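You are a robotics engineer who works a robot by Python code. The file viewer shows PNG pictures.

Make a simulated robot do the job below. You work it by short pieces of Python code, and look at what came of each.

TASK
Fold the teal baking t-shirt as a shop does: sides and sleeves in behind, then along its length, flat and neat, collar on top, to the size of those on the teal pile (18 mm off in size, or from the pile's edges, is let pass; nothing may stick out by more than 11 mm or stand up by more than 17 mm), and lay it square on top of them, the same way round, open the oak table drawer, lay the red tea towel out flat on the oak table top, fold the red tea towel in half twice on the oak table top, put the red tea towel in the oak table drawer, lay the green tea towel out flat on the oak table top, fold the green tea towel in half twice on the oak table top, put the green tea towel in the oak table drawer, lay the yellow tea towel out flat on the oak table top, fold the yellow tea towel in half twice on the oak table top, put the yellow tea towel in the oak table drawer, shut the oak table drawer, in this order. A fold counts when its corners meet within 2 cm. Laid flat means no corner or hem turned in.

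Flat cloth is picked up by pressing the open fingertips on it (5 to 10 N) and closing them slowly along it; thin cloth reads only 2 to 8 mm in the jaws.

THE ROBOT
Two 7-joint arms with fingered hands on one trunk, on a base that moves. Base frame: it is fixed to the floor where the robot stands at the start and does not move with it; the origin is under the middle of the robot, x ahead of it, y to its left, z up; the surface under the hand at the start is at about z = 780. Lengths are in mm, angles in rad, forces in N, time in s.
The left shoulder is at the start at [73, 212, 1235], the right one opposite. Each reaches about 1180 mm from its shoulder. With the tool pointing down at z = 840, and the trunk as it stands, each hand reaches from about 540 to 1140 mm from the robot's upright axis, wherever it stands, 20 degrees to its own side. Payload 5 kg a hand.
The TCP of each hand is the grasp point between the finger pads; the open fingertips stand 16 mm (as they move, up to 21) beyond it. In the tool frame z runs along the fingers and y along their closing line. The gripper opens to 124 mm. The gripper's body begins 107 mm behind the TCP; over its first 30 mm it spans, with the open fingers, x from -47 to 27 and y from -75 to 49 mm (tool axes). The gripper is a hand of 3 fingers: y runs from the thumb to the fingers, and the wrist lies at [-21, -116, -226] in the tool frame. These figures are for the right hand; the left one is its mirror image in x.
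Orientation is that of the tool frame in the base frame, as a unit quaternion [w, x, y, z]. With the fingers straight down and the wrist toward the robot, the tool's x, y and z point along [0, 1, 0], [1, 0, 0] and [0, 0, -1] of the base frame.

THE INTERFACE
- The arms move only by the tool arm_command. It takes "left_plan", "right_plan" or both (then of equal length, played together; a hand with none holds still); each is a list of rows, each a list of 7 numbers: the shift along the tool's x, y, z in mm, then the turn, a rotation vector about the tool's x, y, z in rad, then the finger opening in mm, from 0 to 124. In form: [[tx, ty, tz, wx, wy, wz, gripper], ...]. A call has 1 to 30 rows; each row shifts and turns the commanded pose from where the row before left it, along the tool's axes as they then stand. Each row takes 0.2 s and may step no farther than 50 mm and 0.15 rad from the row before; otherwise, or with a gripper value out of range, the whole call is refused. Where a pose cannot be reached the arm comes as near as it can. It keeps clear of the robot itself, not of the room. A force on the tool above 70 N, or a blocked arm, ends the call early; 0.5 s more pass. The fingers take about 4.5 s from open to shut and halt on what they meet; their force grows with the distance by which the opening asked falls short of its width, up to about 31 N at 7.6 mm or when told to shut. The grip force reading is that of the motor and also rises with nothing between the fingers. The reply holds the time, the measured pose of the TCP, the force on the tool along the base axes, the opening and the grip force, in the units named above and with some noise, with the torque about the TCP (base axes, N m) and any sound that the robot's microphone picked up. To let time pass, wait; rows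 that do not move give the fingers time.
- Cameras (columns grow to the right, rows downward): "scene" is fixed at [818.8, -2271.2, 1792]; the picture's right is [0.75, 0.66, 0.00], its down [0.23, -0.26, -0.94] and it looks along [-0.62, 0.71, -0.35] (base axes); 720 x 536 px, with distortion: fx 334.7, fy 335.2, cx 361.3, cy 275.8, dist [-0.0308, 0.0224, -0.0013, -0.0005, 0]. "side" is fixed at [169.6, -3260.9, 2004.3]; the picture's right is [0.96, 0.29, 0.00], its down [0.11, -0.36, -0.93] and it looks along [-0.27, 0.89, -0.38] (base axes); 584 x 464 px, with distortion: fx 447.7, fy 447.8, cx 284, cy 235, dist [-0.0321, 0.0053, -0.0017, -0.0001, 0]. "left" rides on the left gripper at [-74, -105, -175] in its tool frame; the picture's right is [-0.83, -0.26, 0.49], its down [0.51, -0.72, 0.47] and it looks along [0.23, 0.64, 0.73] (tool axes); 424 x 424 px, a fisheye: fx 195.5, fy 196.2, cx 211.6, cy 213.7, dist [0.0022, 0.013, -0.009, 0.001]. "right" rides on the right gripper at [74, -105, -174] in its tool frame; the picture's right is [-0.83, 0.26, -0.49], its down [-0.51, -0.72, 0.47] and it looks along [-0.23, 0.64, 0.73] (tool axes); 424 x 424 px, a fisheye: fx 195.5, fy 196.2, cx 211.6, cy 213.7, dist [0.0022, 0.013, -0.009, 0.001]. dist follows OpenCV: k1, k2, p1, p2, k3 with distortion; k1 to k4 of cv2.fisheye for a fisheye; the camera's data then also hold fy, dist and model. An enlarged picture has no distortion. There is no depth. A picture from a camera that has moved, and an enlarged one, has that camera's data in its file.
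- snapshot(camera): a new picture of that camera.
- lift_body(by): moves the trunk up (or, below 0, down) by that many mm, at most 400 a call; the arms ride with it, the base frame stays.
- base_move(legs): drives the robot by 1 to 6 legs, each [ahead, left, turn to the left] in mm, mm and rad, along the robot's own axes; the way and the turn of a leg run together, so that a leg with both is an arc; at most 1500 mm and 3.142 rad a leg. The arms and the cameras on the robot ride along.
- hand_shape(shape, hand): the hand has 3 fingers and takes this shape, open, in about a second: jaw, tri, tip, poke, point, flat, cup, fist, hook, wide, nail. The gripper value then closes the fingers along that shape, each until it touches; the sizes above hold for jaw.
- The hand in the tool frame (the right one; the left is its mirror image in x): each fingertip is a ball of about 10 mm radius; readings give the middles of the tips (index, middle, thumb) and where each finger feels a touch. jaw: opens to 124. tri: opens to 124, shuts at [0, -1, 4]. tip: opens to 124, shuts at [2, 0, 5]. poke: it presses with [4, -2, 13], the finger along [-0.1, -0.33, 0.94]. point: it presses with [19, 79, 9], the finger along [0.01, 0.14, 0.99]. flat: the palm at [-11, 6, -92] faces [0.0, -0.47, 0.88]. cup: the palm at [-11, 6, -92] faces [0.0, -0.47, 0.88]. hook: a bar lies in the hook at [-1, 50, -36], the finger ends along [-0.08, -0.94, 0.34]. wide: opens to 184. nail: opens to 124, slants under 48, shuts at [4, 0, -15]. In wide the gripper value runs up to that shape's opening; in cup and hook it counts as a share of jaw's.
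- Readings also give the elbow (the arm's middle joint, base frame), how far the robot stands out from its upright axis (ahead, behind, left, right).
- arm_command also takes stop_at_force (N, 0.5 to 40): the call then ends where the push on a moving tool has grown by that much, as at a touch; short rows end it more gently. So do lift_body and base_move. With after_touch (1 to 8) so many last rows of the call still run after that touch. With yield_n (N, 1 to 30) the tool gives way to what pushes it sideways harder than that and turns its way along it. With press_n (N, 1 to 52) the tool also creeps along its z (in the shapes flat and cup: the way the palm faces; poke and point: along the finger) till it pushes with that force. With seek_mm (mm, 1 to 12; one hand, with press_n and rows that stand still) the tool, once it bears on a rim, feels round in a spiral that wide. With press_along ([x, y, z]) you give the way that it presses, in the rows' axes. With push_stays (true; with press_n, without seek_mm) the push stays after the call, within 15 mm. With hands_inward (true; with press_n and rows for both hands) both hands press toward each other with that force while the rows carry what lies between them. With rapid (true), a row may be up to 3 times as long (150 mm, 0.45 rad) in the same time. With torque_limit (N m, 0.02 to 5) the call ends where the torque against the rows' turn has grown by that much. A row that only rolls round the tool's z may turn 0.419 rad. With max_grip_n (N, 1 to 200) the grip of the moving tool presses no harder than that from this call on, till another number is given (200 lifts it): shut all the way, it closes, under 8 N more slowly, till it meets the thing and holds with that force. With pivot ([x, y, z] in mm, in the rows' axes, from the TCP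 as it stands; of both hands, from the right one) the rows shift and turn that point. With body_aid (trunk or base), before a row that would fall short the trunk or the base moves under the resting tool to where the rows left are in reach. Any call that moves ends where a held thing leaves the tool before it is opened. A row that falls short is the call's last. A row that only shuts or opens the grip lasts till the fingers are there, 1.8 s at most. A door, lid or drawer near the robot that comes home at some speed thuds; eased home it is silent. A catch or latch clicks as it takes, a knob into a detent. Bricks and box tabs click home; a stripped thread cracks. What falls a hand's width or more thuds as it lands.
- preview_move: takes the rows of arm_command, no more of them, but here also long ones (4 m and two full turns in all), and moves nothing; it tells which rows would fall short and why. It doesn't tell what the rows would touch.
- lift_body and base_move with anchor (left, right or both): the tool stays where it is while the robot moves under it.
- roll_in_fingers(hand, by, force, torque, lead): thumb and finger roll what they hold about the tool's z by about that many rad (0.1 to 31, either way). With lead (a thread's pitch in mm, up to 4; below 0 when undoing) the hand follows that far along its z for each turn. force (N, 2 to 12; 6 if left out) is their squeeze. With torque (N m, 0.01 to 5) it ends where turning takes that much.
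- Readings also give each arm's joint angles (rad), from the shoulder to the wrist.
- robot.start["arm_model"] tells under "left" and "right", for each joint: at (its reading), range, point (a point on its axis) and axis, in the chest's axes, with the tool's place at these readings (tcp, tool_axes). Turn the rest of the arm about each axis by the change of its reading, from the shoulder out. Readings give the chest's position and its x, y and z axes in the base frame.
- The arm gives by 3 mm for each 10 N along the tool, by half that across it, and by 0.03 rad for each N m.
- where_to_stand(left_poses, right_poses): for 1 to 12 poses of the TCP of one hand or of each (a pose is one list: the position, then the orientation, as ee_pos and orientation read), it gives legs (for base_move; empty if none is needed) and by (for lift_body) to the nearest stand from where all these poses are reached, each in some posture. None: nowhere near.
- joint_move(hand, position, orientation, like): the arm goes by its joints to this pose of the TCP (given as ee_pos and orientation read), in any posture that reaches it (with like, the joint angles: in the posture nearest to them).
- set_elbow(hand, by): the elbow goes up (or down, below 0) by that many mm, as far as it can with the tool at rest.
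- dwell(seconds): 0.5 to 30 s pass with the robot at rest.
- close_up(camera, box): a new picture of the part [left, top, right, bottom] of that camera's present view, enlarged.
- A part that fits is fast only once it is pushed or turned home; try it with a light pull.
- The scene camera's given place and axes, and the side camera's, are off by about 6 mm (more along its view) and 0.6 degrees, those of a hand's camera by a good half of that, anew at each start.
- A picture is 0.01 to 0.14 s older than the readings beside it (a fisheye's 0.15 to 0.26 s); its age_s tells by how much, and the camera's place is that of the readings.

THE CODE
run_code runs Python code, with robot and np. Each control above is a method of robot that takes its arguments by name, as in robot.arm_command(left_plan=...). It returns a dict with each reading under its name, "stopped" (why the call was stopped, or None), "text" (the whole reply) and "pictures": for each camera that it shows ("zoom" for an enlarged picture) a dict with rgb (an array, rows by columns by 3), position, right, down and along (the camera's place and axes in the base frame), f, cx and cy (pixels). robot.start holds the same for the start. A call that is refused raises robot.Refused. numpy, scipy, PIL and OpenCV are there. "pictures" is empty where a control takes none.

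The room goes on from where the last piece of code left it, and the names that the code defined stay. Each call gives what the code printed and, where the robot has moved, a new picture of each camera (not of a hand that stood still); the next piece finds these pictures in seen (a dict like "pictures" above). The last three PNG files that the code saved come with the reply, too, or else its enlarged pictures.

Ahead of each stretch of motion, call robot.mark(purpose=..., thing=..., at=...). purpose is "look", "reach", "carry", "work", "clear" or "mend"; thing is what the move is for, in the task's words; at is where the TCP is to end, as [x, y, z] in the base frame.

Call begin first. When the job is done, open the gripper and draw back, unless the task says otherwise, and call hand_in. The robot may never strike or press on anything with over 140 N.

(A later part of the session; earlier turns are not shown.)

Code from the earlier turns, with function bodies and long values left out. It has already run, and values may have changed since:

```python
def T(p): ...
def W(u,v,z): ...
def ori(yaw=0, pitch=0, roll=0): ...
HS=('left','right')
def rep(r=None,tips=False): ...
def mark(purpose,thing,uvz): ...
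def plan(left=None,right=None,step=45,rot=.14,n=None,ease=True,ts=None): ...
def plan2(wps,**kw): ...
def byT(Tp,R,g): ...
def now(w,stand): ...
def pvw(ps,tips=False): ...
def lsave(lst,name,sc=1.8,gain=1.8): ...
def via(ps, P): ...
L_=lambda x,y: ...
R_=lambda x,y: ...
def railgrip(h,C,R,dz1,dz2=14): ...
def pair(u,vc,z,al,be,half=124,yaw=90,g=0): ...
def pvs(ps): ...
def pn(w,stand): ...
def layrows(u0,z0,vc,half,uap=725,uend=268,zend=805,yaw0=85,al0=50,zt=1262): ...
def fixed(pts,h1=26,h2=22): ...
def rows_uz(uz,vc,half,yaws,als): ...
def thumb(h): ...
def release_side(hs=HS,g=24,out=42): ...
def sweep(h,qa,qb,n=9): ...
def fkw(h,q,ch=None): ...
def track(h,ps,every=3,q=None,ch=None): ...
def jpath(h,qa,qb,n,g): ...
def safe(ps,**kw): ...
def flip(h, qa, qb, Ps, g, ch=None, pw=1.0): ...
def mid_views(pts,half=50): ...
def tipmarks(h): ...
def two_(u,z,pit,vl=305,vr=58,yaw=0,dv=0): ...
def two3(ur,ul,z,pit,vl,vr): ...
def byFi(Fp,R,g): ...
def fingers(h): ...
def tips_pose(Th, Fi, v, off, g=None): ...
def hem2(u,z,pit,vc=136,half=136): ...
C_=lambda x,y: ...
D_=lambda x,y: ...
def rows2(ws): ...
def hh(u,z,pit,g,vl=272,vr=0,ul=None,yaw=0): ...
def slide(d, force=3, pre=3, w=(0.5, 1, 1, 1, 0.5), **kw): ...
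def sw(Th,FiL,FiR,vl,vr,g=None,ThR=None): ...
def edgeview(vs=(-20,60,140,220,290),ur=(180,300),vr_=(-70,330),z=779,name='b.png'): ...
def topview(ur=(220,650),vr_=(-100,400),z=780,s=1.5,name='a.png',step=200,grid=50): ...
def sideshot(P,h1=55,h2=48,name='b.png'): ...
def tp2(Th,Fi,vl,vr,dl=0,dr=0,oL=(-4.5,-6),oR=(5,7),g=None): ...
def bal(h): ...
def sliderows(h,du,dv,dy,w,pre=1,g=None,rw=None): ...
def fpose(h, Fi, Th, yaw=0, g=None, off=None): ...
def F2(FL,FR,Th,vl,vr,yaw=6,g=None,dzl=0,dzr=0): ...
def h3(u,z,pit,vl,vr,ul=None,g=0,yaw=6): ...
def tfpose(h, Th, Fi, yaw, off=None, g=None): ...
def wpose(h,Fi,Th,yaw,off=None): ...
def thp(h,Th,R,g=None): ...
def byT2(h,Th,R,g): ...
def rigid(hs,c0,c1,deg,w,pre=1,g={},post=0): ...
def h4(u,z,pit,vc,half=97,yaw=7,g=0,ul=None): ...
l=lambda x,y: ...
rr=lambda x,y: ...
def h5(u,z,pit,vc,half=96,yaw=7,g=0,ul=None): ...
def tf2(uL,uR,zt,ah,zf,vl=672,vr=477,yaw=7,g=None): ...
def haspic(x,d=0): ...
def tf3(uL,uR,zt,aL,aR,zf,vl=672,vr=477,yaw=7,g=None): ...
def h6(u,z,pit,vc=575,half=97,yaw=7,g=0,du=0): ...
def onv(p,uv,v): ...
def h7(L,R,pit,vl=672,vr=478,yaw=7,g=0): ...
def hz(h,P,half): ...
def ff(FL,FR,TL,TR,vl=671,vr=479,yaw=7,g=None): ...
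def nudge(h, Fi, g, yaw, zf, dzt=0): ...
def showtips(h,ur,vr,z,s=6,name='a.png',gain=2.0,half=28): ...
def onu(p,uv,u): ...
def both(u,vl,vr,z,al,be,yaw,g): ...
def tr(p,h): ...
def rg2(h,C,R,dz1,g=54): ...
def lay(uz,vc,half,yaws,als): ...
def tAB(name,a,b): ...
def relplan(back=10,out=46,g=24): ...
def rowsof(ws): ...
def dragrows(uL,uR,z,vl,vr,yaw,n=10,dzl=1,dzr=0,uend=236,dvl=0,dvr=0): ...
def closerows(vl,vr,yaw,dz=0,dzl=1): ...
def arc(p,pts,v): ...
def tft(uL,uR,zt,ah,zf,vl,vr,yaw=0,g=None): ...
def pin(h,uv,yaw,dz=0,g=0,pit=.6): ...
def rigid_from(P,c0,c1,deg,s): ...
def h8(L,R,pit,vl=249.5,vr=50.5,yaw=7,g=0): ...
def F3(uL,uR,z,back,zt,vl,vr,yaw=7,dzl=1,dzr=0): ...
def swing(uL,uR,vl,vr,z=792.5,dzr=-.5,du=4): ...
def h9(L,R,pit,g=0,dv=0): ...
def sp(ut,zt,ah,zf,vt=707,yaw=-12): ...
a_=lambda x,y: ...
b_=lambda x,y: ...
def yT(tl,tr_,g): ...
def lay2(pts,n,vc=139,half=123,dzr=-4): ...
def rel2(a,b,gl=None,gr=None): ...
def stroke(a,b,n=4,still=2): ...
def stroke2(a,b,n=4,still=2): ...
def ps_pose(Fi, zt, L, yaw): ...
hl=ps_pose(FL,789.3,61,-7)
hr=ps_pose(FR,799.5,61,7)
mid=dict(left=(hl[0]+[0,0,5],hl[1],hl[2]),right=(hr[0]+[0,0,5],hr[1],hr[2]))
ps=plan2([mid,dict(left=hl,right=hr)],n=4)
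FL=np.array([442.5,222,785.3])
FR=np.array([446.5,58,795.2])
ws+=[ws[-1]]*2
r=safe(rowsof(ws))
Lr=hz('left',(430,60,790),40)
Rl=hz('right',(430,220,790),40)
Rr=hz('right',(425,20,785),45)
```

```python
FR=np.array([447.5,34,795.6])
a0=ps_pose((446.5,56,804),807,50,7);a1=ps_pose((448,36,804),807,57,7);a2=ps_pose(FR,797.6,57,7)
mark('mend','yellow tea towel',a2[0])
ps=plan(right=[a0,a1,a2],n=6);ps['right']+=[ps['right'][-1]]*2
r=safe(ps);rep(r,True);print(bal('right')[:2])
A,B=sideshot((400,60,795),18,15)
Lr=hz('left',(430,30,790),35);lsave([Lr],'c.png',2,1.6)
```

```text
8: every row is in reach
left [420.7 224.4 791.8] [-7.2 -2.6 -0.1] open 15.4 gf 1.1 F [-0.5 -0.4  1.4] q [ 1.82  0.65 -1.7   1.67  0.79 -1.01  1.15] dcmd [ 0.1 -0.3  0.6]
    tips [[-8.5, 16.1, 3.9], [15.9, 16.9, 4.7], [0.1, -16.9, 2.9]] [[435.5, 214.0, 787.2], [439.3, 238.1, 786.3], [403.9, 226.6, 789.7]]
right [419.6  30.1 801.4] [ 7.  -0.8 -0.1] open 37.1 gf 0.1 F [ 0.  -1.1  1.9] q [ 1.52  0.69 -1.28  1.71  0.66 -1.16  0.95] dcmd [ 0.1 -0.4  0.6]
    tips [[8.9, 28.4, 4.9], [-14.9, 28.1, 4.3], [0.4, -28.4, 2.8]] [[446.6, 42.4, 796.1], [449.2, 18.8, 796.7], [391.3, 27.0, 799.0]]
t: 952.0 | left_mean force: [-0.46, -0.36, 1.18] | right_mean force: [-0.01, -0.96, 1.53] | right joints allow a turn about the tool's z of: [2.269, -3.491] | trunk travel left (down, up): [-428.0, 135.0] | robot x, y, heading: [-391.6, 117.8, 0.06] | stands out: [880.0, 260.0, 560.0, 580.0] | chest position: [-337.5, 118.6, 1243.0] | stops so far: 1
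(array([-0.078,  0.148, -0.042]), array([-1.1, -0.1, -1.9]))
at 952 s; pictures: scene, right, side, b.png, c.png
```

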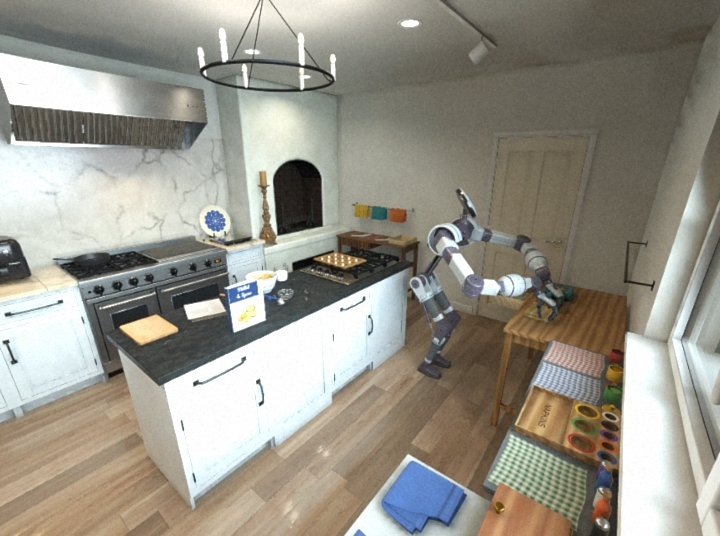

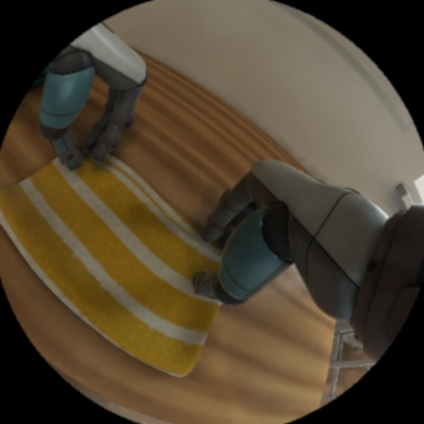

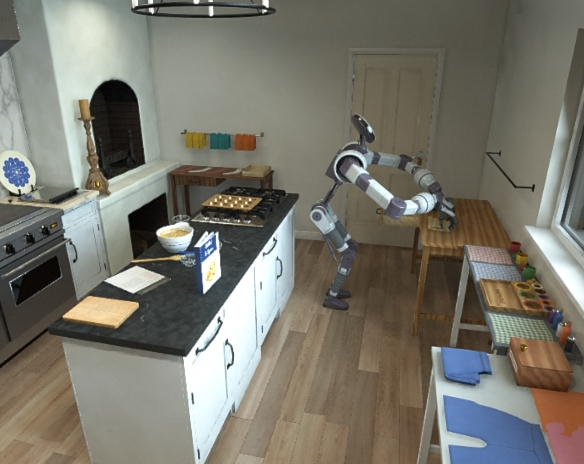

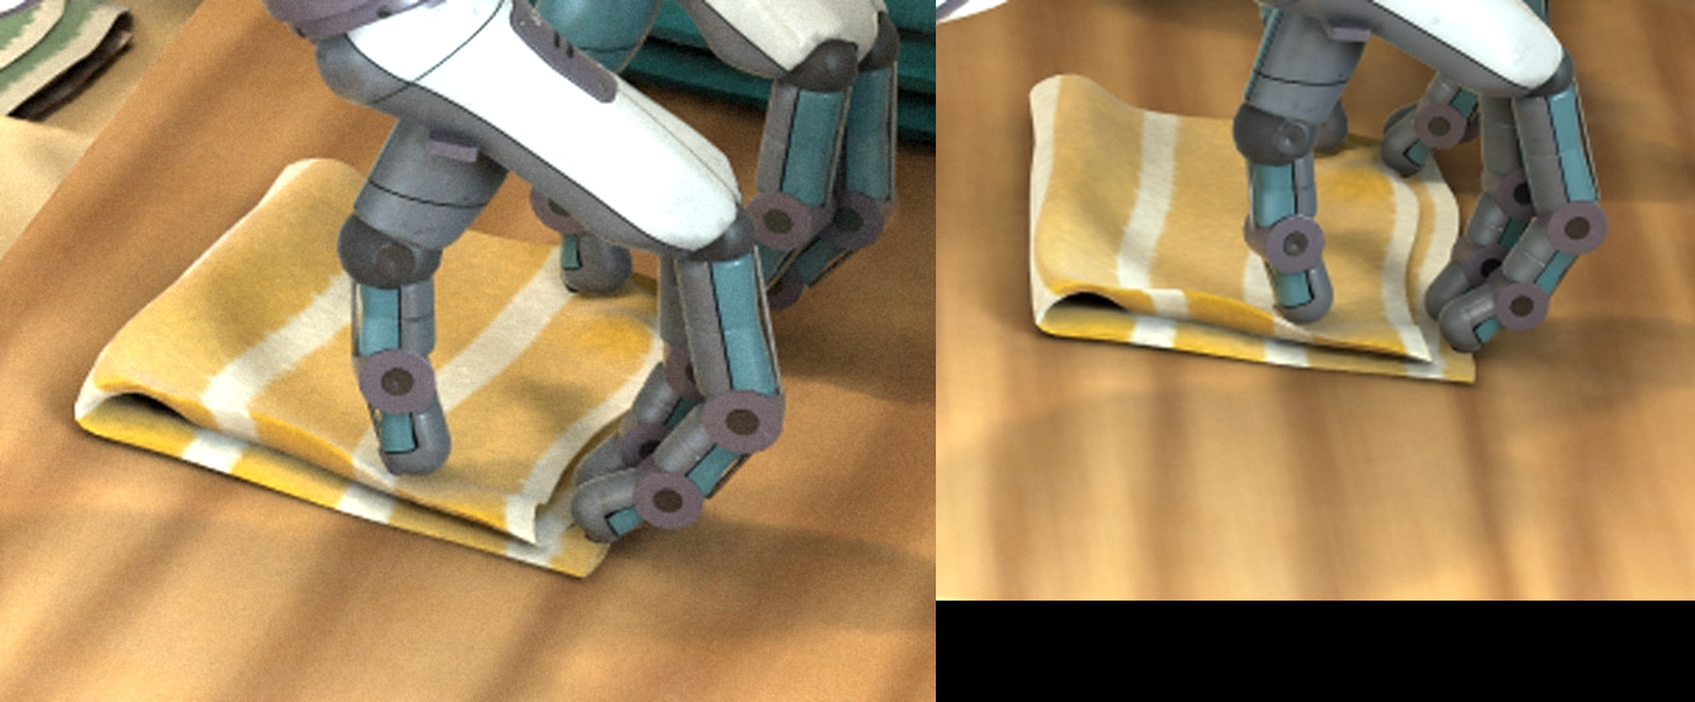

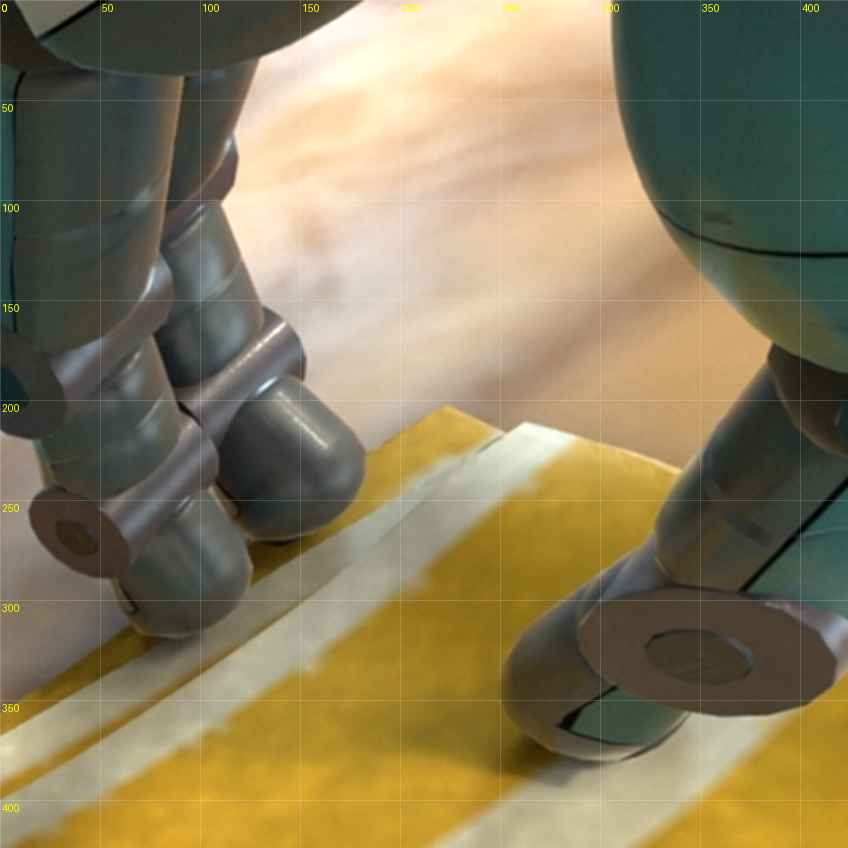

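```python
FR=np.array([447.5,34,795.2])
ws=[ps_pose(FR,796.8,L,7) for L in (57,53.5,50,46.5,43,43,43)]
r=safe({'right':[(W(*p),R,g) for p,R,g in ws]});rep(r,True);print(bal('right')[:2])
A,B=sideshot((400,60,795),18,15)
FX=topview((260,520),(-40,290),786,2.3)
Lr=hz('left',(430,30,790),35);lsave([Lr],'c.png',2,1.6)
```

```text
7: every row is in reach
left [420.7 224.4 791.8] [-7.2 -2.6 -0.1] open 15.4 gf 0.4 F [-0.5 -0.4  1.3] q [ 1.82  0.65 -1.7   1.67  0.79 -1.01  1.15] dcmd [ 0.1 -0.3  0.6]
    tips [[-8.5, 16.1, 3.9], [15.9, 16.9, 4.7], [0.1, -16.9, 2.9]] [[435.5, 214.0, 787.2], [439.3, 238.1, 786.3], [403.9, 226.6, 789.7]]
right [426.5  31.4 800.5] [ 7.  -0.3  0.2] open 15.5 gf 2.3 F [ 0.2 -0.6  1.2] q [ 1.52  0.68 -1.28  1.69  0.66 -1.15  0.95] dcmd [0.  0.  0.3]
    tips [[8.6, 14.0, 3.0], [-14.7, 16.8, 4.6], [1.1, -12.3, 2.5]] [[439.3, 41.7, 797.5], [444.9, 18.9, 795.8], [414.1, 31.0, 798.1]]
t: 953.8 | left_mean force: [-0.67, -0.31, 1.32] | right_mean force: [0.07, -0.59, 0.72] | right joints allow a turn about the tool's z of: [2.269, -3.491] | trunk travel left (down, up): [-428.0, 135.0] | robot x, y, heading: [-391.6, 117.8, 0.06] | stands out: [880.0, 260.0, 560.0, 580.0] | chest position: [-337.4, 118.7, 1243.0] | stops so far: 1
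(array([-0.043,  0.124, -0.041]), array([-0.6,  0.1, -1.2]))
at 954 s; pictures: scene, right, side, b.png, a.png, c.png
```

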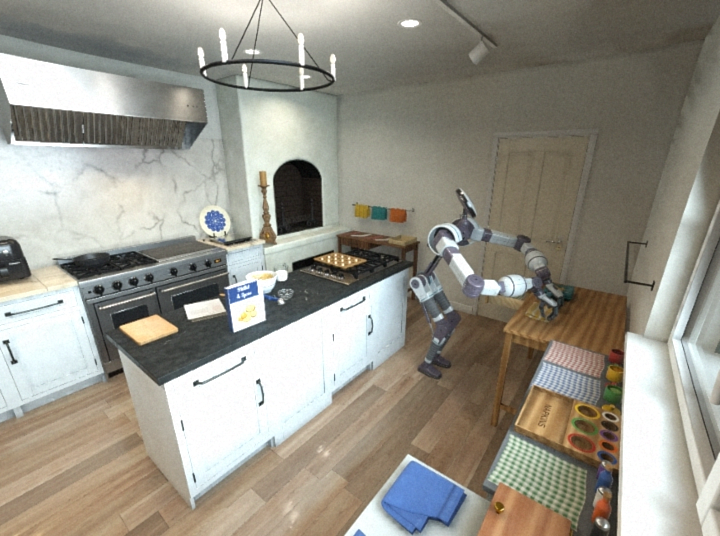

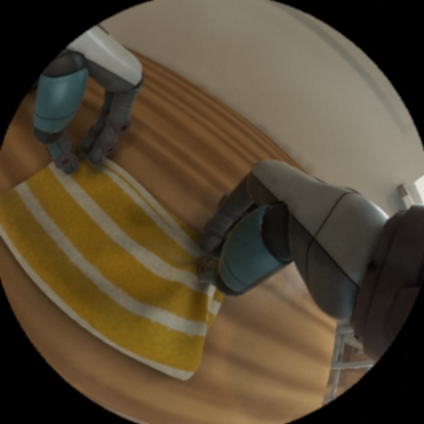

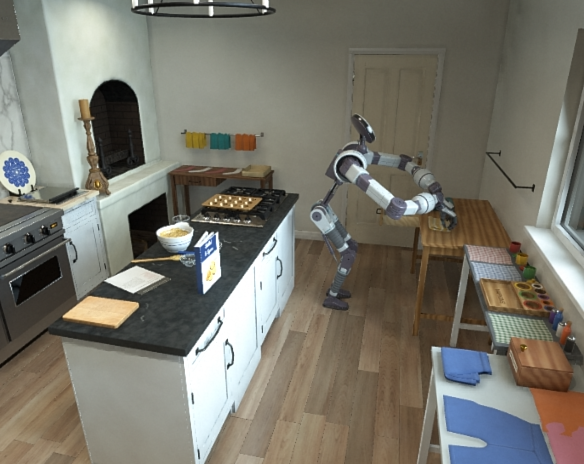

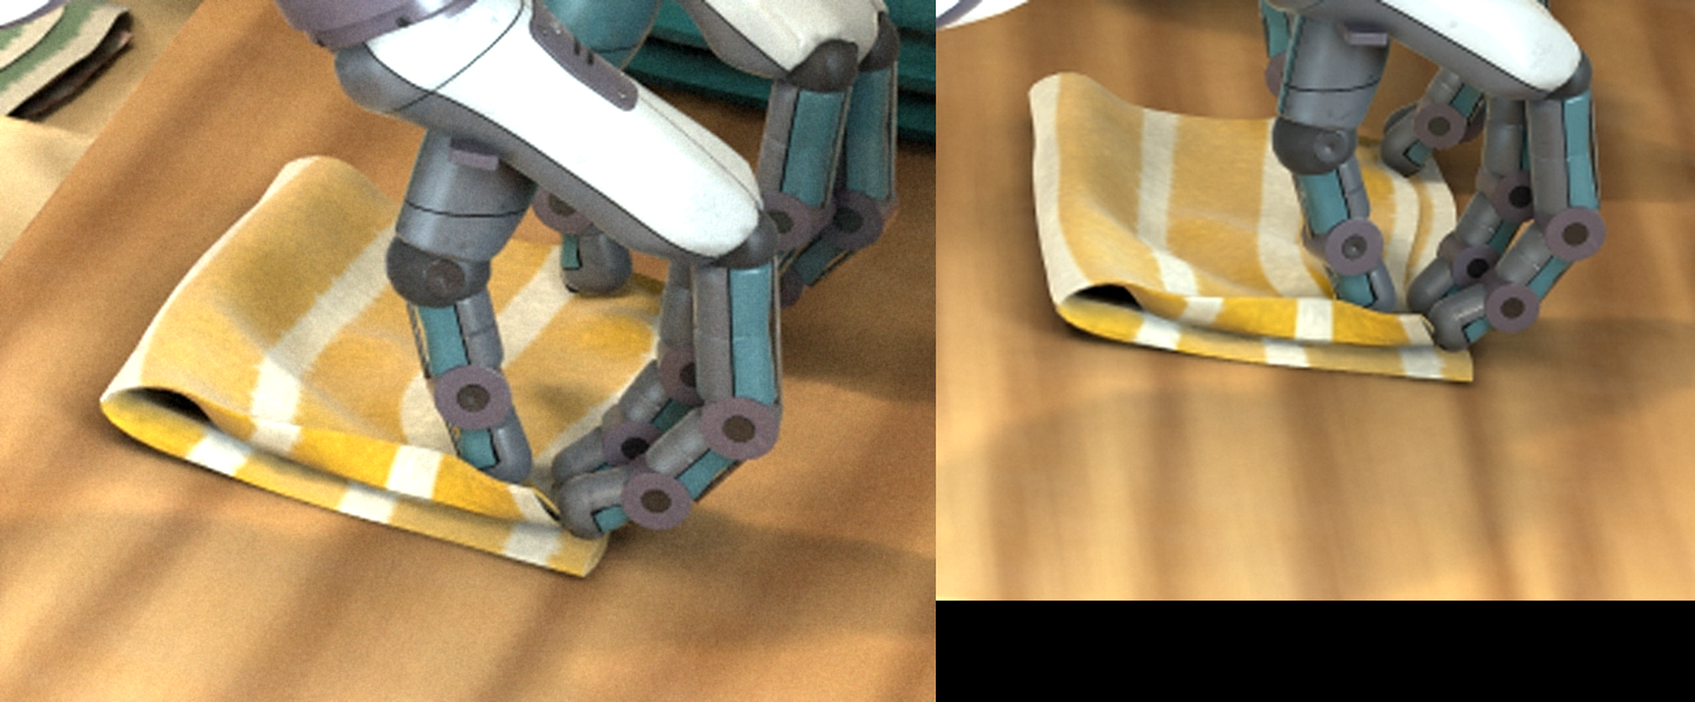

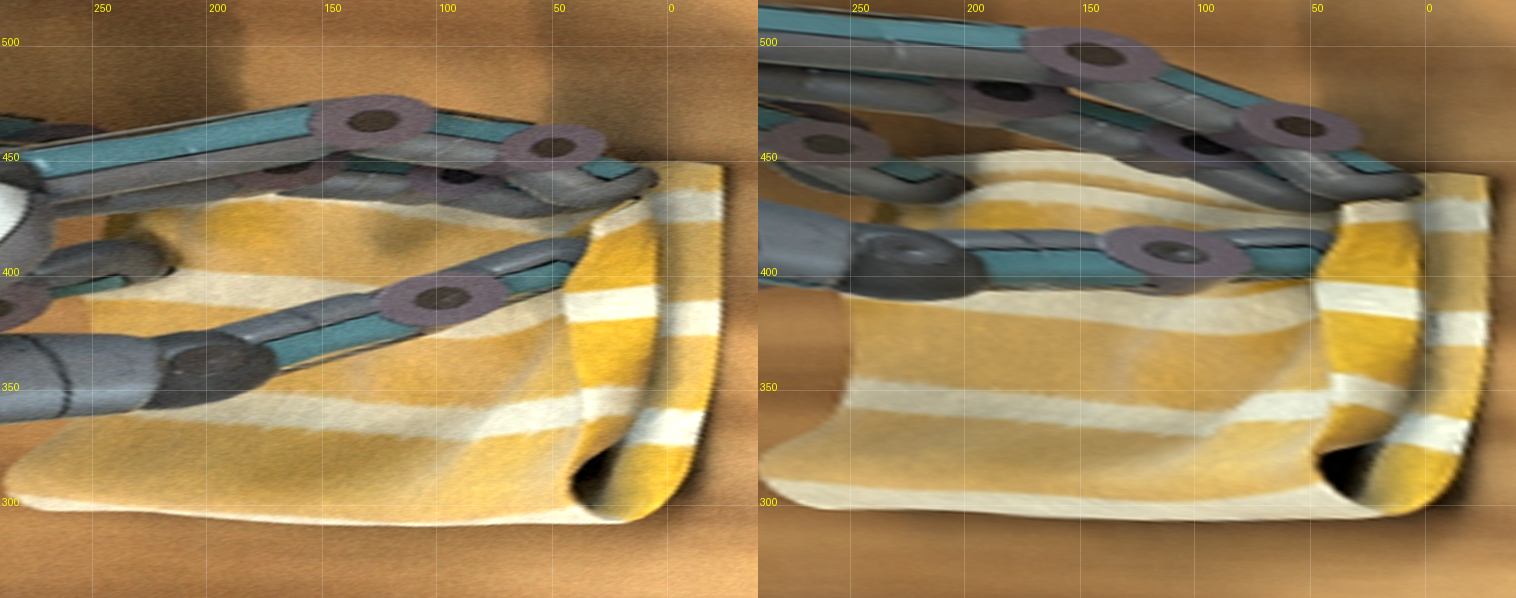

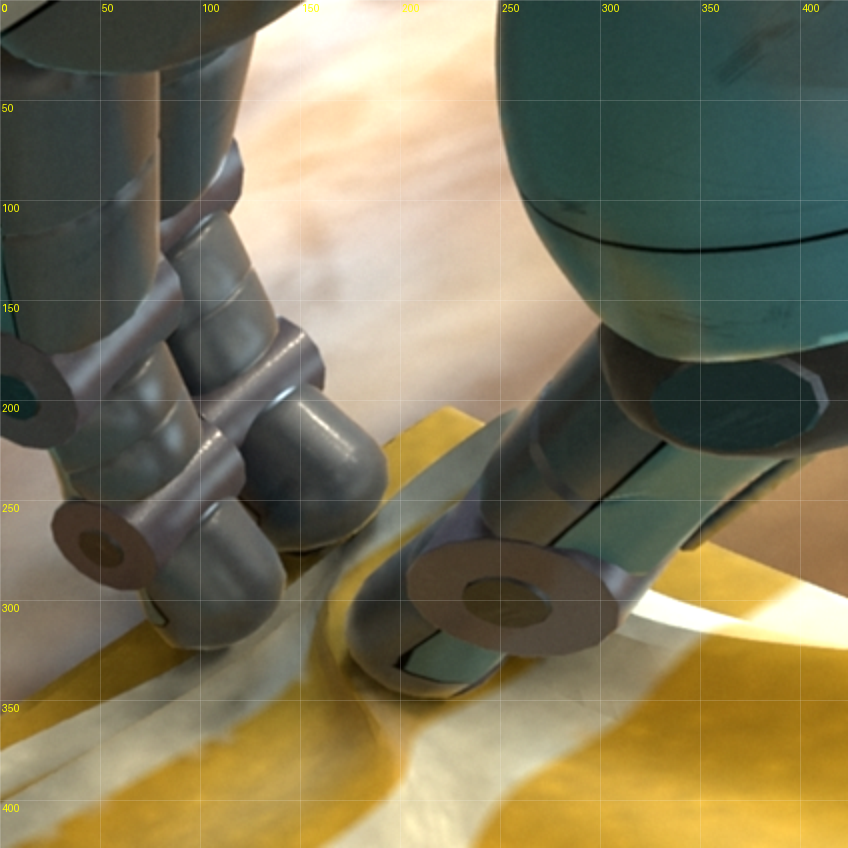

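```python
def th_pose(Th,dzf,L,yaw):
    pit=np.degrees(np.arcsin(dzf/L)+1.5/L);R=ori(yaw,pit,0);y=T(R[:,1]);z=T(R[:,2]);g=L-20.5
    return (np.array(Th,float)+y*(g/2+10.5)-3.5*z,R,g)
TLp=(404,226.6,789.0);TRp=(413,31,797.6)
ws=[dict(left=th_pose(TLp,d+.5,L,-7),right=th_pose(TRp,d+1,L-2,7)) for d,L in((0,36),(3.5,38),(8,44),(11,52),(13,61))]
ws+=[ws[-1]]*2
mark('mend','yellow tea towel',ws[-1]['right'][0])
r=safe(rowsof(ws));rep(r,True)
A,B=sideshot((400,80,795),20,17)
FX=topview((260,520),(-40,290),786,2.3)
Lr=hz('left',(435,30,790),35);Rl=hz('right',(440,230,790),35);lsave([Rl,Lr],'c.png',2,1.6)
```

```text
7: every row is in reach
left [433.  223.  799.8] [-7.1 14.1  0.3] open 42.1 gf 0.1 F [-0.  -0.2  0.8] q [ 1.74  0.7  -1.68  1.78  0.35 -0.98  1.4 ] dcmd [ 0.2 -0.1 -0.1]
    tips [[-7.7, 30.3, 4.6], [16.0, 29.5, 4.2], [0.6, -31.1, 3.4]] [[462.3, 211.6, 802.7], [464.4, 235.2, 803.0], [404.0, 227.2, 788.9]]
right [441.1  34.5 809.8] [ 7.  15.  -0.1] open 41.4 gf 0.0 F [ 0.8 -0.5  3.3] q [ 1.44  0.72 -1.27  1.78  0.32 -1.03  1.12] dcmd [0.5 0.1 1. ]
    tips [[10.1, 28.4, 4.2], [-15.8, 28.7, 5.4], [-0.7, -33.2, 3.0]] [[468.1, 48.0, 813.1], [471.9, 22.4, 812.0], [410.1, 29.9, 798.3]]
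t: 956.0 | left_mean force: [-0.03, -0.6, 0.65] | right_mean force: [0.85, -0.46, 2.71] | left joints allow a turn about the tool's z of: [1.047, -2.094] | right joints allow a turn about the tool's z of: [2.094, -0.873] | trunk travel left (down, up): [-428.0, 135.0] | robot x, y, heading: [-391.6, 117.8, 0.06] | stands out: [890.0, 260.0, 570.0, 590.0] | chest position: [-337.8, 118.7, 1243.7] | stops so far: 1
at 956 s; pictures: scene, right, left, side, b.png, a.png, c.png
```

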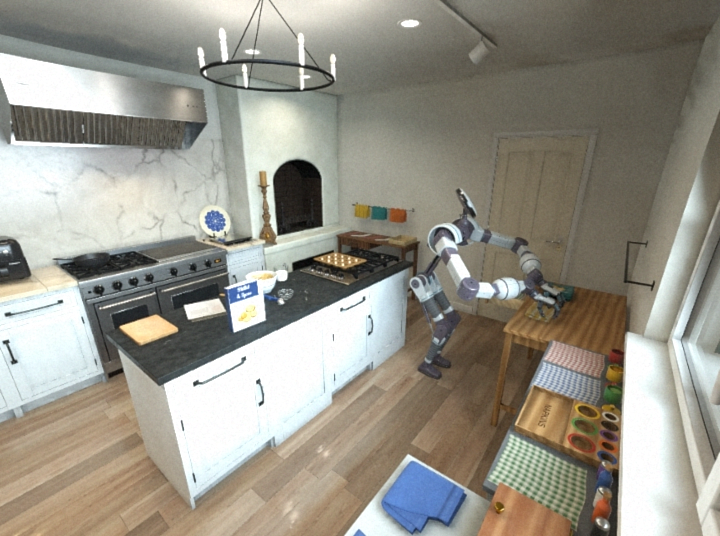

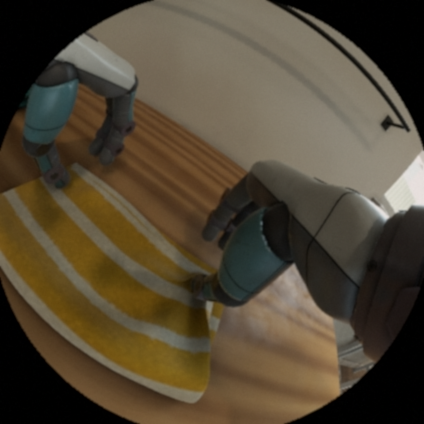

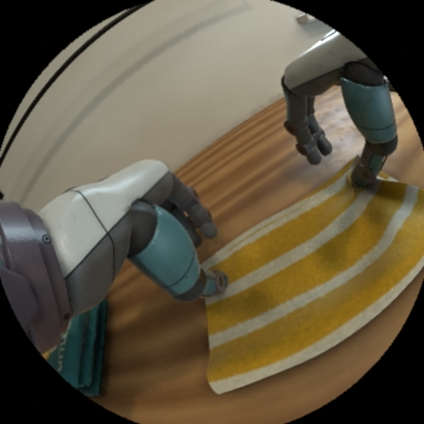

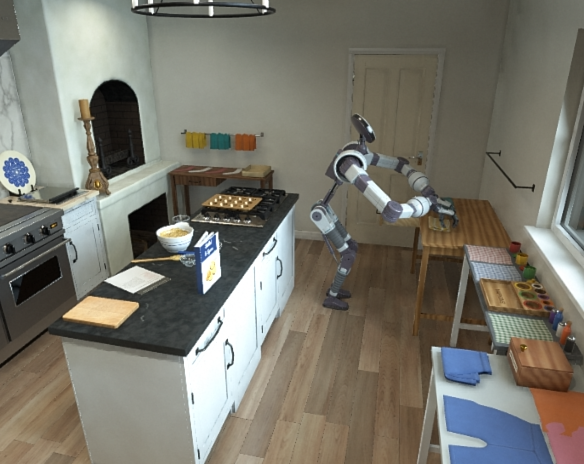

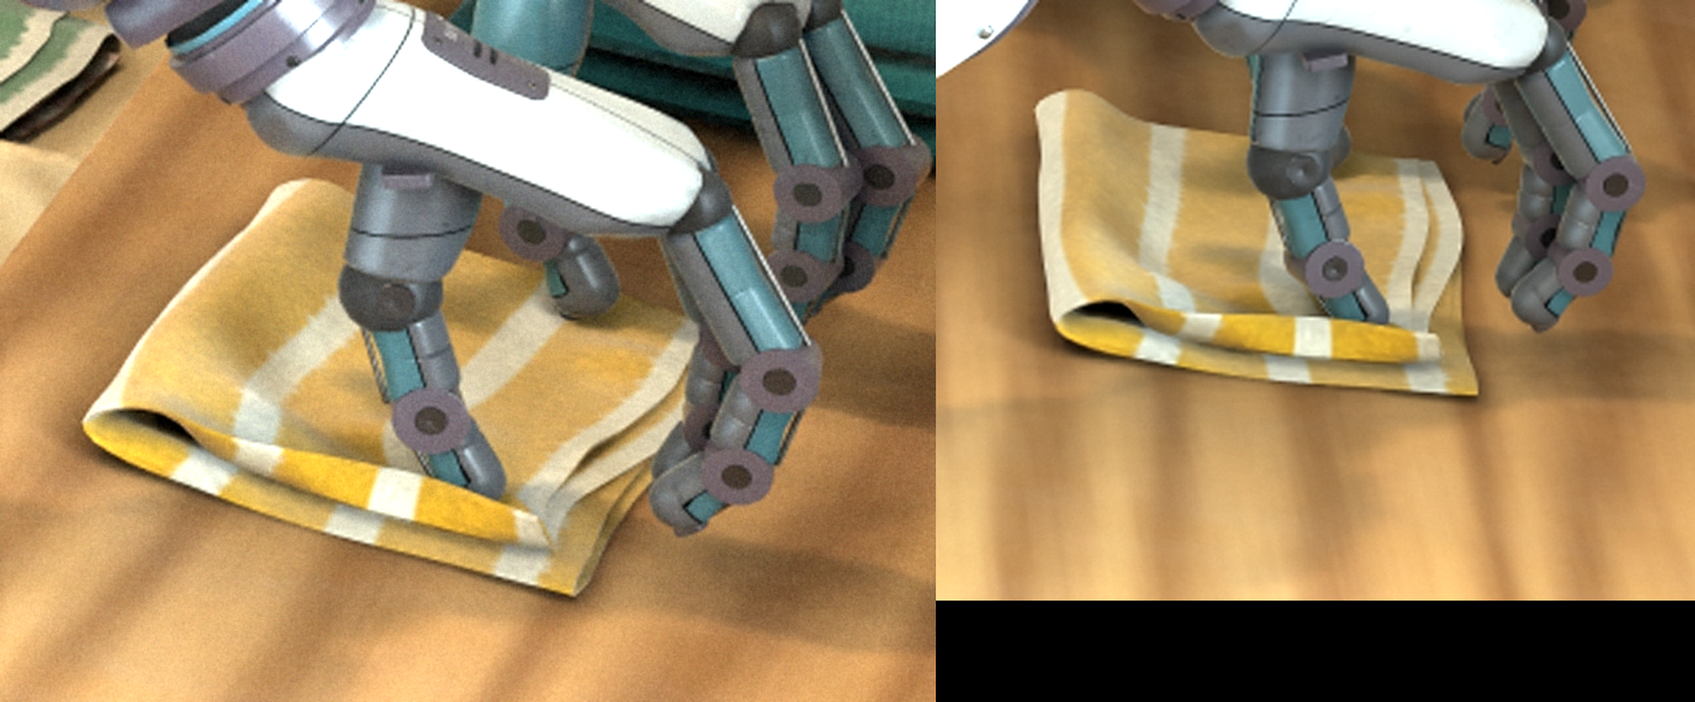

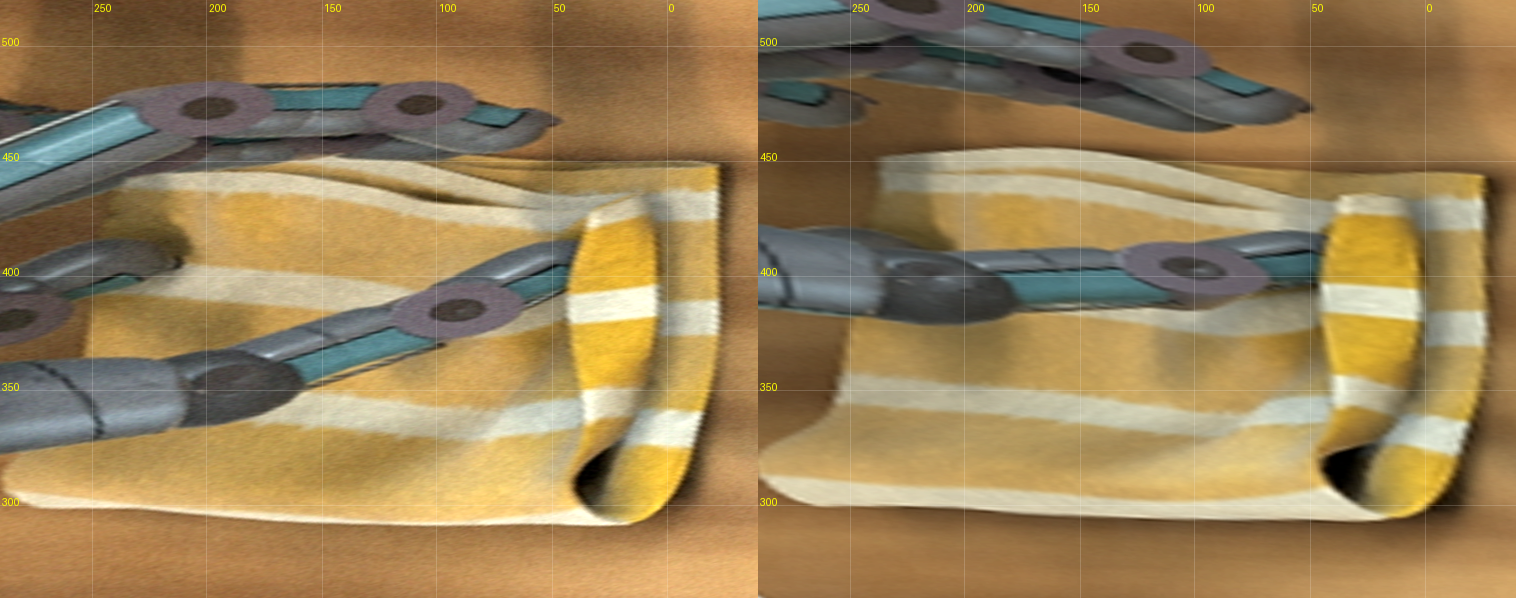

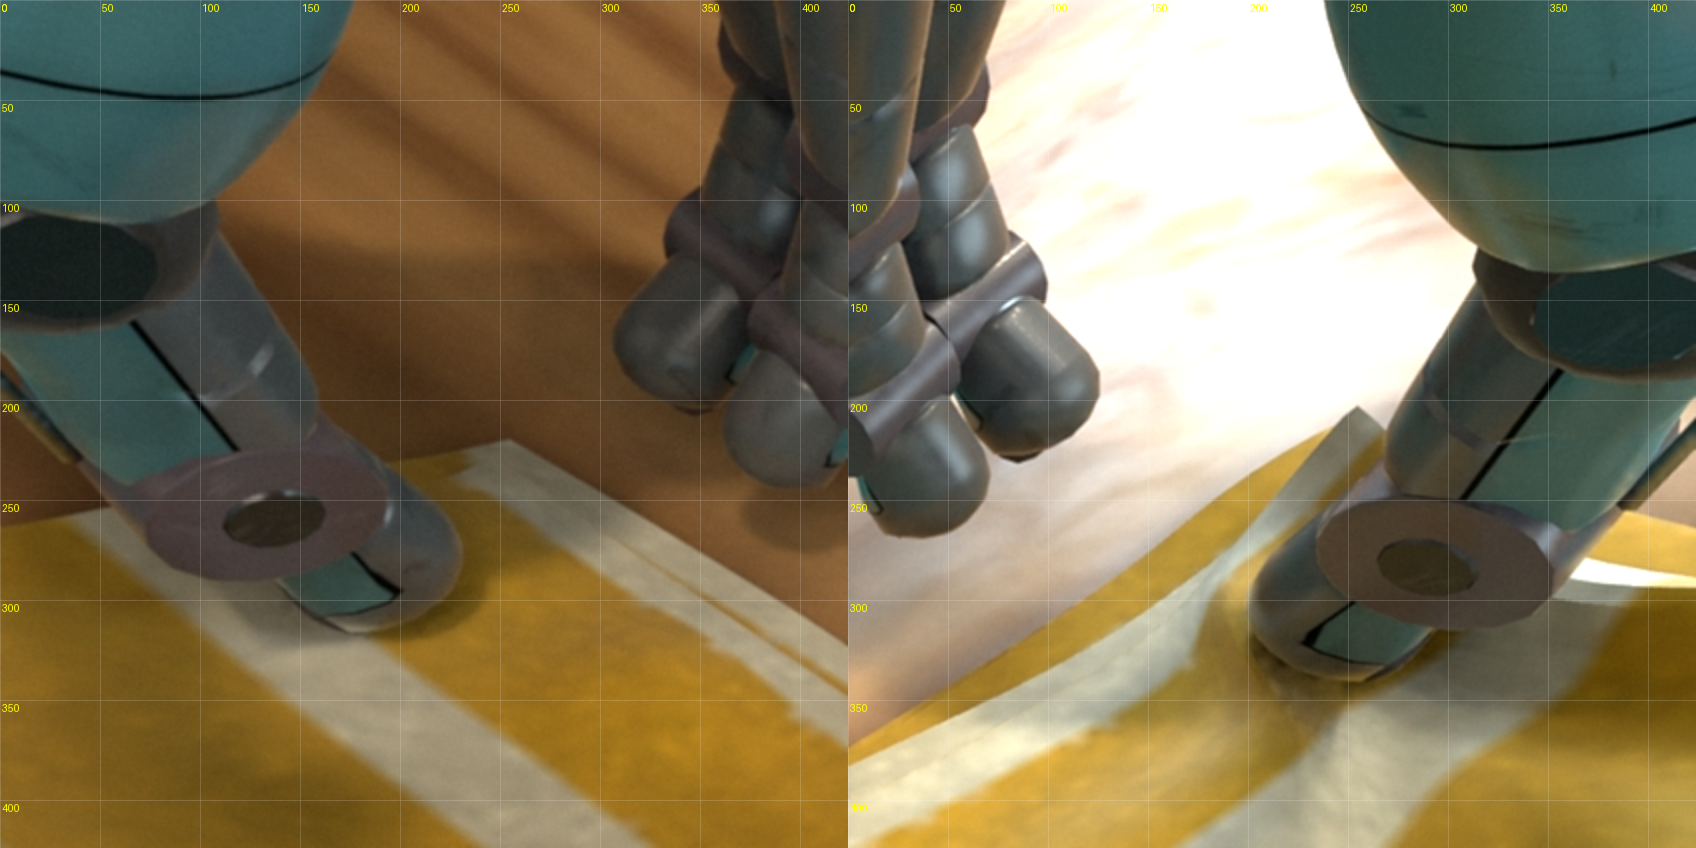

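```python
u1=dict(left=th_pose((404,226.6,799),8,61,-7),right=th_pose((411,31,810),7,61,7))
u2=dict(left=ps_pose((466,218,792),810,61,-7),right=ps_pose((472,42,802),822,61,7))
ps=plan2([u1,u2],n=7,ts=[0,2,7])
mark('mend','yellow tea towel',u2['right'][0])
r=safe(ps);rep(r,True)
A,B=sideshot((400,80,795),20,17)
FX=topview((260,520),(-40,290),786,2.3)
Lr=hz('left',(435,20,790),35);Rl=hz('right',(440,235,790),35);lsave([Rl,Lr],'c.png',2,1.6)
```

```text
7: every row is in reach
left [438.5 220.9 805.1] [ -6.9 -15.8   0.2] open 39.7 gf 0.1 F [-0.7 -0.5 -1.2] q [ 1.88  0.55 -1.69  1.46  1.14 -1.1   0.91] dcmd [ 0.  -0.4  0.1]
    tips [[-7.7, 30.3, 4.6], [16.0, 29.5, 4.2], [0.3, -30.7, 4.0]] [[465.2, 209.9, 792.4], [467.5, 233.5, 793.1], [408.1, 224.9, 809.6]]
right [444.6  39.3 815.5] [  7.2 -17.9  -0.1] open 40.6 gf 0.1 F [-0.1 -0.7  0.3] q [ 1.64  0.55 -1.28  1.43  0.99 -1.33  0.73] dcmd [-0.4  0.6 -0.5]
    tips [[8.9, 29.5, 5.4], [-15.5, 30.9, 5.6], [0.3, -31.0, 3.9]] [[469.6, 51.4, 801.3], [474.0, 27.4, 800.7], [414.1, 35.7, 821.3]]
t: 957.9 | left joints allow a turn about the tool's z of: [1.92, -0.698] | right joints allow a turn about the tool's z of: [1.571, -1.92] | trunk travel left (down, up): [-428.0, 135.0] | robot x, y, heading: [-391.7, 117.8, 0.06] | stands out: [920.0, 260.0, 520.0, 520.0] | chest position: [-337.6, 118.7, 1243.7] | stops so far: 1
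at 958 s; pictures: scene, right, left, side, b.png, a.png, c.png
```

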